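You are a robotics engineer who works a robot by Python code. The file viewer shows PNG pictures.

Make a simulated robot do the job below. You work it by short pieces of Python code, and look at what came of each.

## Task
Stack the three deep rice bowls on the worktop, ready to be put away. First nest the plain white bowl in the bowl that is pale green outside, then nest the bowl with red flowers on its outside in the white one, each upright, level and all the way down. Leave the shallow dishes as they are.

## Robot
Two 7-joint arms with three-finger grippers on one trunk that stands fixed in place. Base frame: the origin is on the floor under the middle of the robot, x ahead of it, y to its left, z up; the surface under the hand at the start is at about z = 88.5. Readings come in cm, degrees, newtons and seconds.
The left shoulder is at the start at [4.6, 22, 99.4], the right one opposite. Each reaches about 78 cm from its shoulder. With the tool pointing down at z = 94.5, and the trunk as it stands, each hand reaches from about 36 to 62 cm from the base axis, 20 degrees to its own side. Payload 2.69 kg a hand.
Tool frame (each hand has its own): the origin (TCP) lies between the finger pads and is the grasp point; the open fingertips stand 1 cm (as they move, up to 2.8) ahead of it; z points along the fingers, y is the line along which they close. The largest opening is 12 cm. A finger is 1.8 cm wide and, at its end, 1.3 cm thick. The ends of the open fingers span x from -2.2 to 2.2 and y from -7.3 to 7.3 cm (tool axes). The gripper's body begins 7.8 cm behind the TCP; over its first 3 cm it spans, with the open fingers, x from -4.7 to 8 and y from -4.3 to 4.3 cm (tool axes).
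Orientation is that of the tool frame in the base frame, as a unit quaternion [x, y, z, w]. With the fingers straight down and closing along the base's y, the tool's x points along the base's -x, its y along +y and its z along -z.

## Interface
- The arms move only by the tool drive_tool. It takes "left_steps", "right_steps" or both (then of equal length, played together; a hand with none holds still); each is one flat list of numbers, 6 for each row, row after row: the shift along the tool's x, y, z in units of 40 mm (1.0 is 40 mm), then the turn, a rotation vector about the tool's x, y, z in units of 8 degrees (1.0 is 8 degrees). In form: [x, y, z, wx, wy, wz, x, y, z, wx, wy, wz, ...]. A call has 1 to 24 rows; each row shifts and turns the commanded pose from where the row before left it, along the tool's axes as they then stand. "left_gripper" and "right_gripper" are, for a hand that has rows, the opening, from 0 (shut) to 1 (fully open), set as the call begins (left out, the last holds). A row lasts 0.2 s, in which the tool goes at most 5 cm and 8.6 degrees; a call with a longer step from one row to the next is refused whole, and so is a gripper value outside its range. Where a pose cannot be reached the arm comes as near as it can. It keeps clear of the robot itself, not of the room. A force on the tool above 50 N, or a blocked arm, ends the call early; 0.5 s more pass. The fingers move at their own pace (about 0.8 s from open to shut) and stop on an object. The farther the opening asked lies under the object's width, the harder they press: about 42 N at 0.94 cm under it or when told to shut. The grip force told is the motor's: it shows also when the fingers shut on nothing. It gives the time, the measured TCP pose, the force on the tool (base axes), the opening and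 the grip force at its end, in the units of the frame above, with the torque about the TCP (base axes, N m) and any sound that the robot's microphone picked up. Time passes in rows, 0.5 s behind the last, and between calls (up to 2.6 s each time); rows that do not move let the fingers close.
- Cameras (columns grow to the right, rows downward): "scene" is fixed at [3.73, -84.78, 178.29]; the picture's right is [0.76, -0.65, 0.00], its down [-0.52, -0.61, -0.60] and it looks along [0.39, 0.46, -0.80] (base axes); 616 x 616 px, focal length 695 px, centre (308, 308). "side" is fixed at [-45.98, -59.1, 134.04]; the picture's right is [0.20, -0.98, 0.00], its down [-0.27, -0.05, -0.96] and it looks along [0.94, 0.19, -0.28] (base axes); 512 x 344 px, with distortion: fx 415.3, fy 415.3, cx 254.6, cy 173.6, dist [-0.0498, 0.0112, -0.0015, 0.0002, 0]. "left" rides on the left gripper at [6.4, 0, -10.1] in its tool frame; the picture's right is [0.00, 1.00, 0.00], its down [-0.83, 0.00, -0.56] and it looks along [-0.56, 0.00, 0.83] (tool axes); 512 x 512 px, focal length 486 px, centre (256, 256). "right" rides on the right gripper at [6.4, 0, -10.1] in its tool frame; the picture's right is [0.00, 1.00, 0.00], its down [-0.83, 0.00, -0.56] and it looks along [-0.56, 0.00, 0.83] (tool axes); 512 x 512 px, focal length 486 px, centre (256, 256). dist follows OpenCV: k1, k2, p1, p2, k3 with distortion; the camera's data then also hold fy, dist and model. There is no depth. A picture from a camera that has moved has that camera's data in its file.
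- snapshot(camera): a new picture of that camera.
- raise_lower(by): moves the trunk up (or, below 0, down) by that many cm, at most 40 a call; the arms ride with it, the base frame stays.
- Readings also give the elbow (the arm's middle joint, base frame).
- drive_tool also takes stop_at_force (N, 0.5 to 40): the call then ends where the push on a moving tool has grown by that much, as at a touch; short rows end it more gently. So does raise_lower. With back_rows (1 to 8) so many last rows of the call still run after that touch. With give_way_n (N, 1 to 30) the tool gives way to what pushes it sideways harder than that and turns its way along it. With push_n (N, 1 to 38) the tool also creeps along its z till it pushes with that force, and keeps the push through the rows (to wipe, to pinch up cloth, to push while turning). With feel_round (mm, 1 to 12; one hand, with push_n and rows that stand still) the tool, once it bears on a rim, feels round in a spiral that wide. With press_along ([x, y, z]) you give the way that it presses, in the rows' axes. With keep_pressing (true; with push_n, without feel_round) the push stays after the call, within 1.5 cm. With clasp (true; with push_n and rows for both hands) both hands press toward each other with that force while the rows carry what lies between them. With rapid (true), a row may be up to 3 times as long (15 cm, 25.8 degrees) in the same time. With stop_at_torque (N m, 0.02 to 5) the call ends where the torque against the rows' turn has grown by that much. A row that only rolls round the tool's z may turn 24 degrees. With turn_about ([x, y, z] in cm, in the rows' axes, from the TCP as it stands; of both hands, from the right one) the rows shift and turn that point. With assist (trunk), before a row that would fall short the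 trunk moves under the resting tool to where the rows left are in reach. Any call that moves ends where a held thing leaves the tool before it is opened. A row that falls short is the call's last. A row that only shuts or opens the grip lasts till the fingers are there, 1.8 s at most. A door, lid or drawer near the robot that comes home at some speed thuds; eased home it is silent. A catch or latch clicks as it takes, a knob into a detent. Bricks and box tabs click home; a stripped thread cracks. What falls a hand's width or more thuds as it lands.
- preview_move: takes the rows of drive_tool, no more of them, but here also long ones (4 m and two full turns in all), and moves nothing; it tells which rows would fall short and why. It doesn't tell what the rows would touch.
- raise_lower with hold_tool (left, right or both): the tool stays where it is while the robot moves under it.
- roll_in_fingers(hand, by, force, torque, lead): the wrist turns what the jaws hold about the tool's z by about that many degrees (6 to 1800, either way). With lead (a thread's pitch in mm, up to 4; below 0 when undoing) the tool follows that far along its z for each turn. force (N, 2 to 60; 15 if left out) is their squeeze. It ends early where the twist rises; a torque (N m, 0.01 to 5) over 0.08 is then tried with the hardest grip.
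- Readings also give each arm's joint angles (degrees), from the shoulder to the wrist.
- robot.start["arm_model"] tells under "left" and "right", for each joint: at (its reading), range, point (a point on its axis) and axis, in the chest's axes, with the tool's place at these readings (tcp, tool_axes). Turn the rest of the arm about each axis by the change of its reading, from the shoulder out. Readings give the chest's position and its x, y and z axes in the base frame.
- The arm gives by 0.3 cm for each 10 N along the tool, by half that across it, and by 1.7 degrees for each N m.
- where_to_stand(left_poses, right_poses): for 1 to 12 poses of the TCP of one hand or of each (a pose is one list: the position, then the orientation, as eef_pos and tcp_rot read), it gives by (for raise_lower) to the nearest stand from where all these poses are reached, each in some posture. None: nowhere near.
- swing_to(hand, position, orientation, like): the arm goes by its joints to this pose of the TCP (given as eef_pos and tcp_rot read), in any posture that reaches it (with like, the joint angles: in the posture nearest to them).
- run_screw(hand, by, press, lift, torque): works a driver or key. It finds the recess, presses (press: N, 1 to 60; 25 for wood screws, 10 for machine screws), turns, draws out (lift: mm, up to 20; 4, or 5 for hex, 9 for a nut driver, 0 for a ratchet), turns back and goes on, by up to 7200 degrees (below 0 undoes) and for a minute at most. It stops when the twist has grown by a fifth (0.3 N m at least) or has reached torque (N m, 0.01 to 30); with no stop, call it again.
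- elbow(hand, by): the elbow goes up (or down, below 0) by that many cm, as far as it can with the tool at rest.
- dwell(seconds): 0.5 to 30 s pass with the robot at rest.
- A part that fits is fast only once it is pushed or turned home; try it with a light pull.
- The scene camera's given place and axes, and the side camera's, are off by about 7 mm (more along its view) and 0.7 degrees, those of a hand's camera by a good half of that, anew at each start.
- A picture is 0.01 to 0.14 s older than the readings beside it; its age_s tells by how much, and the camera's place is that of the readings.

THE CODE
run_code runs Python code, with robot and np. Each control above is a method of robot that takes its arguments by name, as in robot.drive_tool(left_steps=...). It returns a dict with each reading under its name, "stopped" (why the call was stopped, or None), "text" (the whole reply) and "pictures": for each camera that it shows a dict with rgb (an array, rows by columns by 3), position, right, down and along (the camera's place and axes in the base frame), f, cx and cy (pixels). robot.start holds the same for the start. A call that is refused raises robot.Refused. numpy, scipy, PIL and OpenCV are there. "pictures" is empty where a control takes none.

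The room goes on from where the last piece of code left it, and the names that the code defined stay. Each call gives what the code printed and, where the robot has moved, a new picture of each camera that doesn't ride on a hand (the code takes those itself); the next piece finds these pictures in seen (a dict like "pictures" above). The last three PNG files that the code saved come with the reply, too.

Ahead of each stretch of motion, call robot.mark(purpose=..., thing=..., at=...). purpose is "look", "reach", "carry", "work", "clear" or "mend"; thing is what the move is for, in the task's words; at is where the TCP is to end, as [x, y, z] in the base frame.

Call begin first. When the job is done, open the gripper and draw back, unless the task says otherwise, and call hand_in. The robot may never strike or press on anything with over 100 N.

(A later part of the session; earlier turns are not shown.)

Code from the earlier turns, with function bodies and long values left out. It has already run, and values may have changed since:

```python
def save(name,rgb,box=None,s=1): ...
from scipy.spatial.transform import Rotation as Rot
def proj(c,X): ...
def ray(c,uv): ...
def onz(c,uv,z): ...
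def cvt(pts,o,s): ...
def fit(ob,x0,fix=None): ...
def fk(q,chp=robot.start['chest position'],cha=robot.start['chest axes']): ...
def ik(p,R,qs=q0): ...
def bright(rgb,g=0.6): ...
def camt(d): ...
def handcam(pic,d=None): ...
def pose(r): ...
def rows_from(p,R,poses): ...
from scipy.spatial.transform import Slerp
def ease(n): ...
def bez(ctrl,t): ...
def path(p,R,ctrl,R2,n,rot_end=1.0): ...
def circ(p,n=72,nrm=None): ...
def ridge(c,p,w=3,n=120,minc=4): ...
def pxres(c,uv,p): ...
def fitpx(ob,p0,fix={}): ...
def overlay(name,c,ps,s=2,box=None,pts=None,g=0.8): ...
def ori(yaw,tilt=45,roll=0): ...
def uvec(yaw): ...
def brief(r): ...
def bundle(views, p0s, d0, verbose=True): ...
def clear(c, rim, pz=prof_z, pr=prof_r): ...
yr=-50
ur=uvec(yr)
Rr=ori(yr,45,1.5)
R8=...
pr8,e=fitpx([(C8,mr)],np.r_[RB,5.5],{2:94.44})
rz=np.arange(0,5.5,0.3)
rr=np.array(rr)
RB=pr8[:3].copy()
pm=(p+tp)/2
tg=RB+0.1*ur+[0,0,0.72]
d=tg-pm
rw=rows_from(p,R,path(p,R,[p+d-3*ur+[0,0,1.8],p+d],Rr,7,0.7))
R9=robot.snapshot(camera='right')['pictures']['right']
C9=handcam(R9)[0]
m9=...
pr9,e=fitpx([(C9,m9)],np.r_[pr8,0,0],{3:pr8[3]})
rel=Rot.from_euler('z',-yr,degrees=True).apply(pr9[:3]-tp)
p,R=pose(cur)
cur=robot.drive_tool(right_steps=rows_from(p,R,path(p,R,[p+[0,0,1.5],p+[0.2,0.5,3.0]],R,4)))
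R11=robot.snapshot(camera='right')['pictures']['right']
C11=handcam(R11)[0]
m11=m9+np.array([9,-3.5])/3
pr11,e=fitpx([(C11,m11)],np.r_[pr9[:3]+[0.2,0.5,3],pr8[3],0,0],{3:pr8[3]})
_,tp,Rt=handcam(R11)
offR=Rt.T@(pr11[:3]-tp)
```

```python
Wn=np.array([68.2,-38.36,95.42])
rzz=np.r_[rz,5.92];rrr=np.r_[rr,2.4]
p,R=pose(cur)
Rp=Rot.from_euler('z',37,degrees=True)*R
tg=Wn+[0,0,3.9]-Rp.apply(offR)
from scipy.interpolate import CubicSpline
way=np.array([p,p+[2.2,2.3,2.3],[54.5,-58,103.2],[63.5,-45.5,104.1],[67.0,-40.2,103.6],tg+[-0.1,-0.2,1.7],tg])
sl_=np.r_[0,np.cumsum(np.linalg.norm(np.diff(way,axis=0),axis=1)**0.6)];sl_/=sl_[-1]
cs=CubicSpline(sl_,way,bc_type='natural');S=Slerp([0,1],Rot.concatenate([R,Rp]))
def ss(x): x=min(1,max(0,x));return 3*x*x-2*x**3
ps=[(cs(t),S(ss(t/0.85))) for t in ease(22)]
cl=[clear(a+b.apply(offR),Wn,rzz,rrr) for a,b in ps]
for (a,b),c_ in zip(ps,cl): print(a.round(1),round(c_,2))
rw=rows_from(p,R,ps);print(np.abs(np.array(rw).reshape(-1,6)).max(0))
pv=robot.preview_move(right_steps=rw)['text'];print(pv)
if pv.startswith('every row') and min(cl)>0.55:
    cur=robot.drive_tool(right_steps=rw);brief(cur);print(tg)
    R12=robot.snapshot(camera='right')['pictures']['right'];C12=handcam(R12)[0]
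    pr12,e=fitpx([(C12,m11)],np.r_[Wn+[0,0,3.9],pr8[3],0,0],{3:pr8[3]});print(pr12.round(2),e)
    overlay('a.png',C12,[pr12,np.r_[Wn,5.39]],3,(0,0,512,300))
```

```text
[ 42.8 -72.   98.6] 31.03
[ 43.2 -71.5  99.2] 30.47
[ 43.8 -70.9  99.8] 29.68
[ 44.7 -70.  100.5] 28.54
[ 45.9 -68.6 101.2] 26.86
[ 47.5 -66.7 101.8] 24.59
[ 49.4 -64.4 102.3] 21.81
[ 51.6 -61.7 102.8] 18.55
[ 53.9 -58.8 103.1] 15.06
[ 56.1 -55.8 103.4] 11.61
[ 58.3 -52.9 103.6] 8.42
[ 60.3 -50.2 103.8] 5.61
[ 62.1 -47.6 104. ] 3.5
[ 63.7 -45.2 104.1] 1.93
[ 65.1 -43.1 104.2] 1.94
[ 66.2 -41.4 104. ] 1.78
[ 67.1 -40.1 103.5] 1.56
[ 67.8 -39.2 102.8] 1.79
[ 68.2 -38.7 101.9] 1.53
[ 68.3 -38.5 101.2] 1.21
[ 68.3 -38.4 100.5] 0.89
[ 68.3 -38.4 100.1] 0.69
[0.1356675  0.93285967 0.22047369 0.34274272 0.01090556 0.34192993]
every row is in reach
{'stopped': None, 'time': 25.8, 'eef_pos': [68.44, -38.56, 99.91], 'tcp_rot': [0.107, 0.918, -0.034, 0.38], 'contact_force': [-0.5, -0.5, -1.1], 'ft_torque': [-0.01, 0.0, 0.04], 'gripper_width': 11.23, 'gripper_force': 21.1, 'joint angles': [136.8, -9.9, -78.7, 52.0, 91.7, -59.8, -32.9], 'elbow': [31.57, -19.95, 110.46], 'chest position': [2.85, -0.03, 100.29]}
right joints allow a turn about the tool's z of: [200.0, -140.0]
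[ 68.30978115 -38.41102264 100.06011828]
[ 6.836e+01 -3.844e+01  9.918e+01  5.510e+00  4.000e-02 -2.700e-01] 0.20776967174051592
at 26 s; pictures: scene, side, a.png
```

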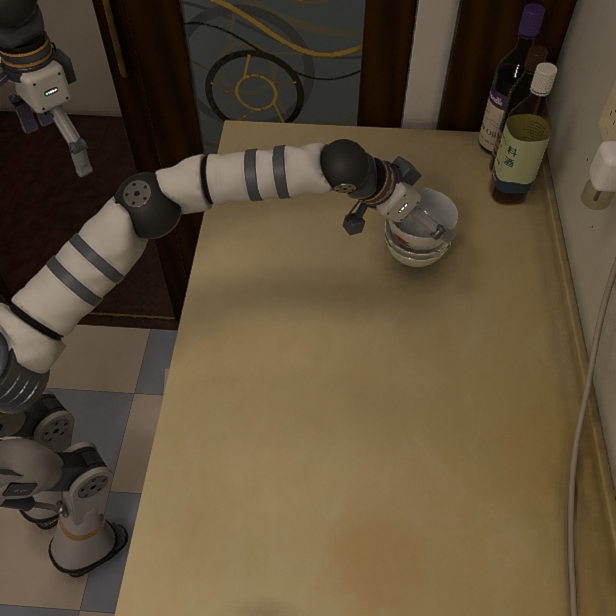

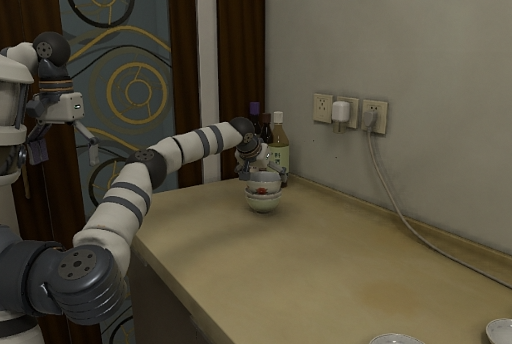

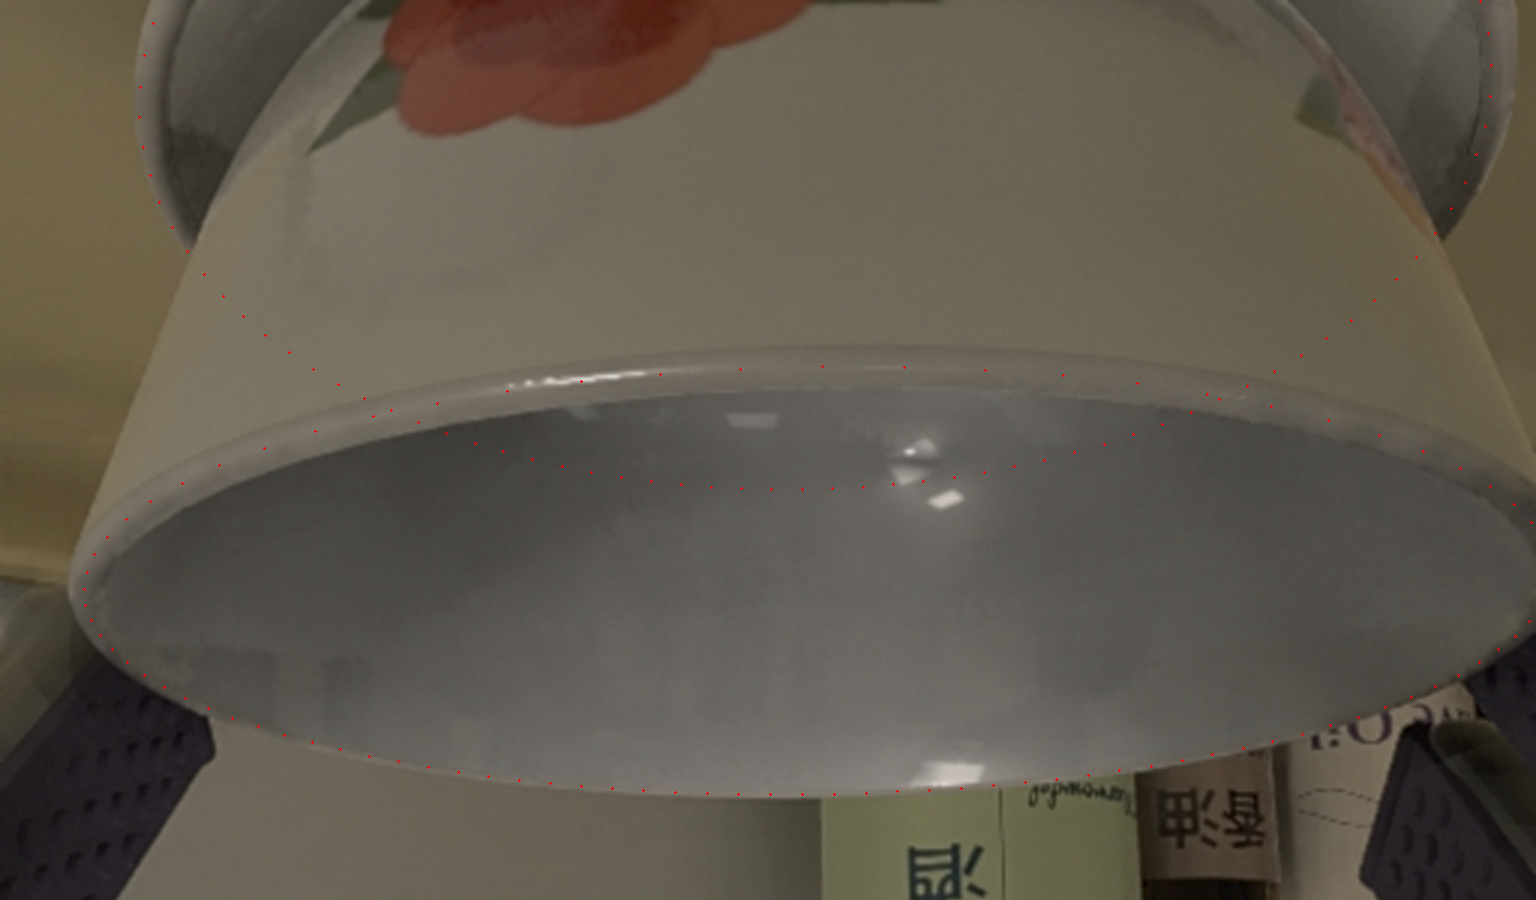

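```python
w12=np.array([(165,5),(153,55),(151,105),(157,155),(172,200),(190,237),(1495,5),(1499,55),(1495,110),(1481,160),(1461,200),(1442,230)])/3
pw12,e=fitpx([(C12,w12)],np.r_[Wn,5.39],{3:5.39});print(pw12.round(2),e)
pr12,e=fitpx([(C12,m11)],np.r_[Wn+[0,0,3.9],5.47,0,0],{3:5.47});print(pr12.round(2),e)
dxy=pw12[:2]-pr12[:2];print(dxy)
if np.linalg.norm(dxy)<0.45:
    p,R=pose(cur);d=np.r_[dxy,0]
    ps=[(p+d+[0,0,-0.5],R),(p+d+[0,0,-0.9],R)]+[(p+d+[0,0,-0.9-0.2*i],R) for i in range(1,10)]
    cur=robot.drive_tool(right_steps=rows_from(p,R,ps),stop_at_force=4)
    brief(cur)
    R13=robot.snapshot(camera='right')['pictures']['right'];C13=handcam(R13)[0]
    overlay('a.png',C13,[],3,(0,0,512,300))
    save('b.png',bright(robot.snapshot(camera='side')['pictures']['side']['rgb'],0.7),(228,155,300,220),10)
```

```text
[ 68.21 -38.29  95.36   5.39] 0.2907587093622601
[ 6.828e+01 -3.842e+01  9.920e+01  5.470e+00  4.000e-02 -2.700e-01] 0.2077699619349878
[-0.07597579  0.13472048]
{'stopped': "stopped in row 10 (right hand): the force on the tool changed by as much as was asked; the commanded pose now lies on the row's line, as far along as the tool got", 'time': 28.2, 'eef_pos': [68.47, -38.4, 98.11], 'tcp_rot': [0.108, 0.918, -0.034, 0.38], 'contact_force': [1.2, -0.4, 0.2], 'ft_torque': [-0.05, -0.02, -0.04], 'gripper_width': 11.23, 'gripper_force': 21.2, 'joint angles': [136.0, -11.2, -77.0, 55.2, 92.8, -57.6, -35.5], 'elbow': [31.66, -19.36, 109.93], 'chest position': [2.84, -0.01, 100.28]}
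right joints allow a turn about the tool's z of: [200.0, -130.0]
stopped in row 10 (right hand): the force on the tool changed by as much as was asked; the commanded pose now lies on the row's line, as far along as the tool got
at 28 s; pictures: scene, side, a.png, b.png
```

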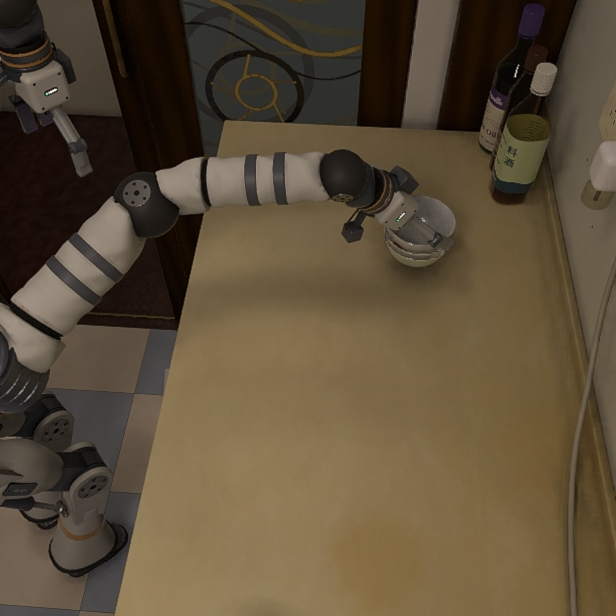

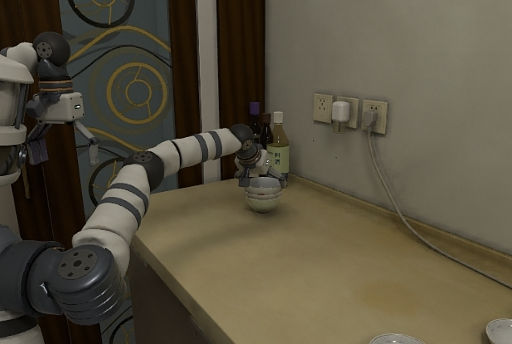

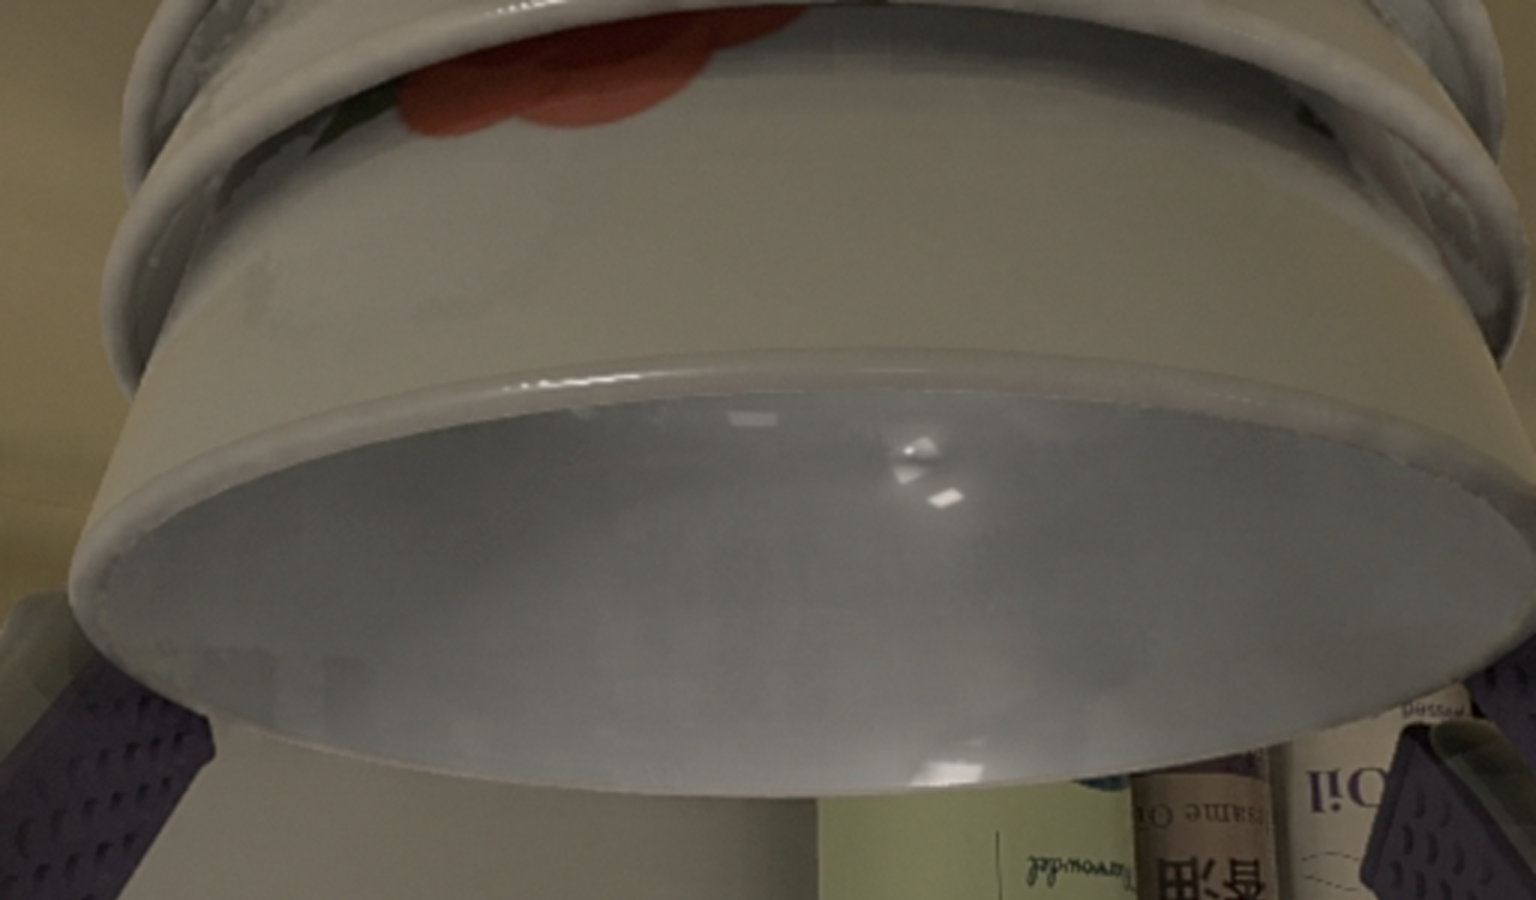

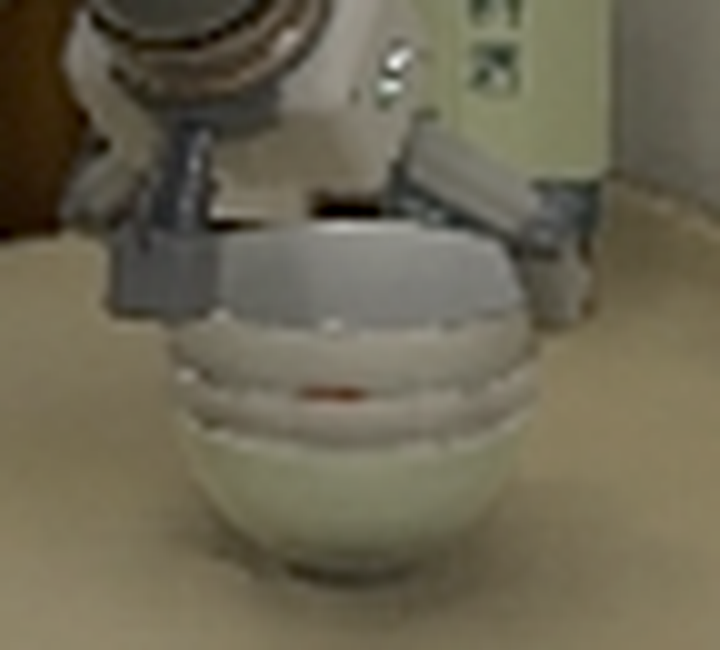

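```python
w13=np.array([(135,375),(117,310),(130,240),(180,178),(270,108),(400,46),(520,10),(1200,20),(1320,66),(1430,135),(1495,210),(1511,275),(1500,345)])/3
pw13,e=fitpx([(C13,w13)],np.r_[Wn,5.39,0,0],{3:5.39});print(pw13.round(2),e)
pr13,e=fitpx([(C13,m11)],np.r_[Wn+[0,0,2],5.47,0,0],{3:5.47});print(pr13.round(2),e)
dd=pr13[:3]-pw13[:3];print(dd)
if np.linalg.norm(dd[:2])<0.25 and dd[2]<2.4:
    p,R=pose(cur);ub=uvec(-13)
    tg=p-13*ub+[0,0,4.0]
    robot.mark(purpose='clear',thing='bowl with red flowers',at=[float(x) for x in tg])
    ps=[(p,R)]+path(p,R,[p-3*ub+[0,0,2.8],tg],R,7)
    cur=robot.drive_tool(right_steps=rows_from(p,R,ps),right_gripper=1.0);brief(cur)
    R14=robot.snapshot(camera='right')['pictures']['right'];C14=handcam(R14)[0]
    overlay('a.png',C14,[],3,(100,0,450,300))
    save('b.png',bright(robot.snapshot(camera='side')['pictures']['side']['rgb'],0.7),(228,155,300,220),10)
```

```text
[ 68.16 -38.27  95.26   5.39   0.14   0.16] 0.4137261515066363
[ 6.824e+01 -3.831e+01  9.738e+01  5.470e+00  3.000e-02 -2.500e-01] 0.2076984300412757
[ 0.08290883 -0.034412    2.11401063]
{'stopped': None, 'time': 33.1, 'eef_pos': [55.63, -35.57, 102.1], 'tcp_rot': [0.107, 0.917, -0.033, 0.382], 'contact_force': [0.6, -0.2, -0.1], 'ft_torque': [0.02, 0.02, 0.05], 'gripper_width': 12.0, 'gripper_force': 0.0, 'joint angles': [170.8, 54.3, 47.9, 97.0, -93.0, -62.9, 52.3], 'elbow': [16.46, -44.55, 114.23], 'chest position': [2.75, -0.04, 100.29]}
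right joints allow a turn about the tool's z of: [120.0, -220.0]
at 33 s; pictures: scene, side, a.png, b.png
```

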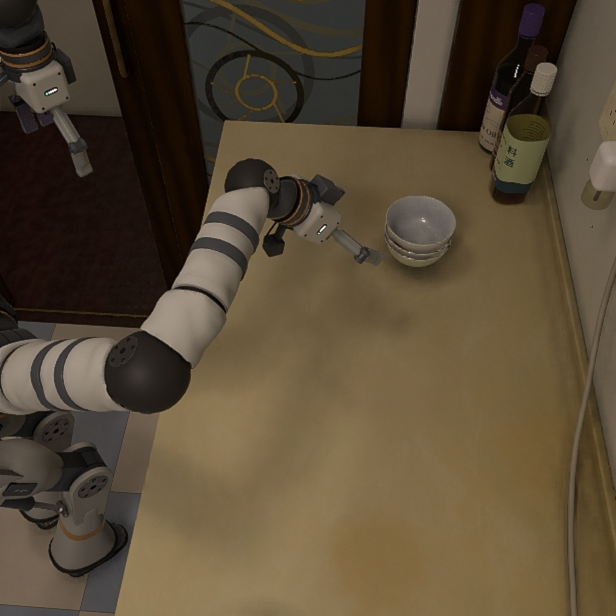

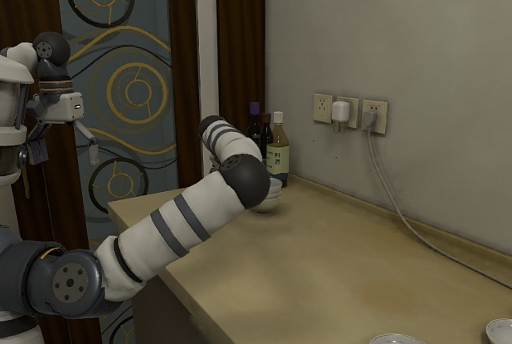

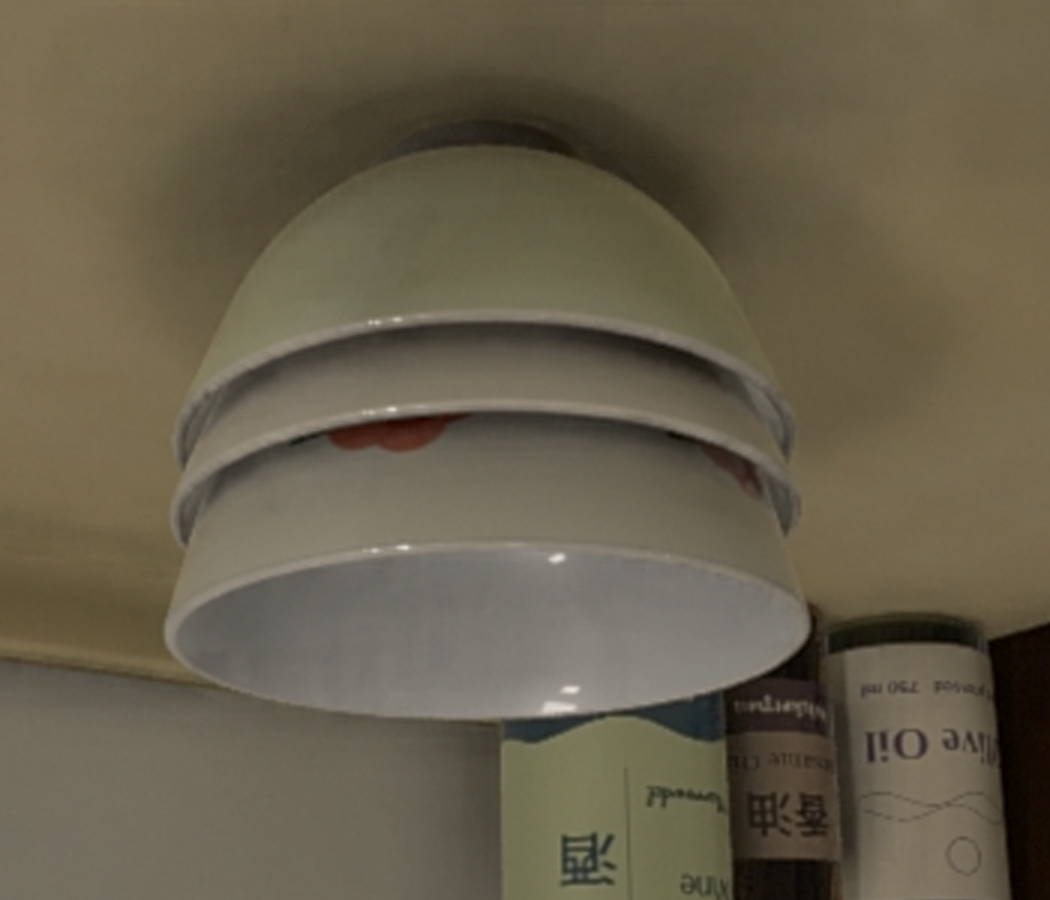

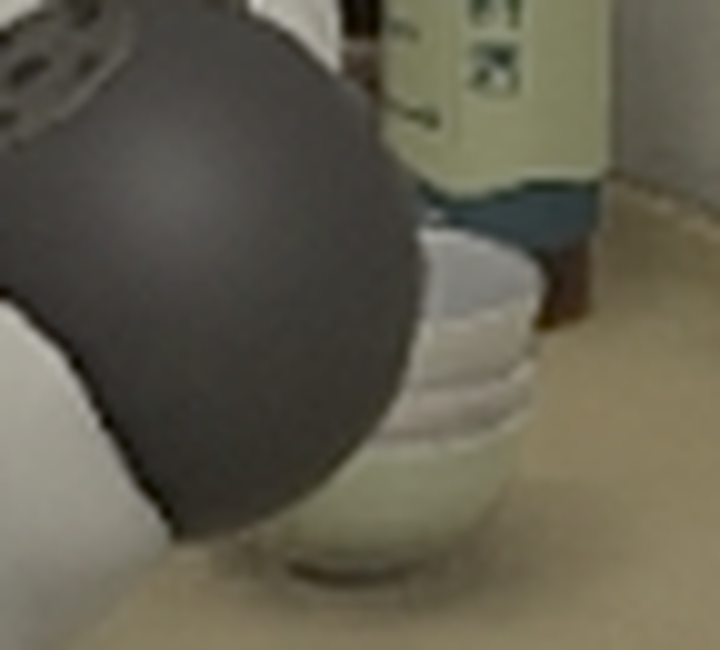

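```python
R15=robot.snapshot(camera='right')['pictures']['right'];C15=handcam(R15)[0]
top=cvt([(171,635),(195,600),(280,567),(400,548),(520,544),(650,552),(750,575),(804,615),(780,655),(700,690),(600,710),(480,715),(350,708),(240,686),(188,662)],(100,0),3)
mid=cvt([(183,540),(176,512),(198,478),(270,437),(380,410),(500,404),(620,416),(720,443),(780,478),(795,508),(786,532)],(100,0),3)
bot=cvt([(184,466),(179,440),(203,396),(280,349),(380,323),(490,316),(600,325),(700,352),(768,394),(789,430),(785,455)],(100,0),3)
for nm,uv,z,r_ in(('green',bot,94,5.39),('white',mid,95.4,5.39),('red',top,97.5,5.47)):
    print(nm,*[np.round(x,2) for x in fitpx([(C15,uv)],[68.2,-38.3,z,r_,0,0],{3:r_})])
```

```text
green [ 68.18 -38.31  94.07   5.39   0.21  -0.5 ] 0.14
white [ 68.1  -38.29  95.42   5.39   0.2    0.15] 0.48
red [ 68.2  -38.28  97.44   5.47  -0.15   0.57] 0.15
at 33 s; pictures: none, as the robot has not moved
```

Request:
hand_in()

```text
Handed in.
```

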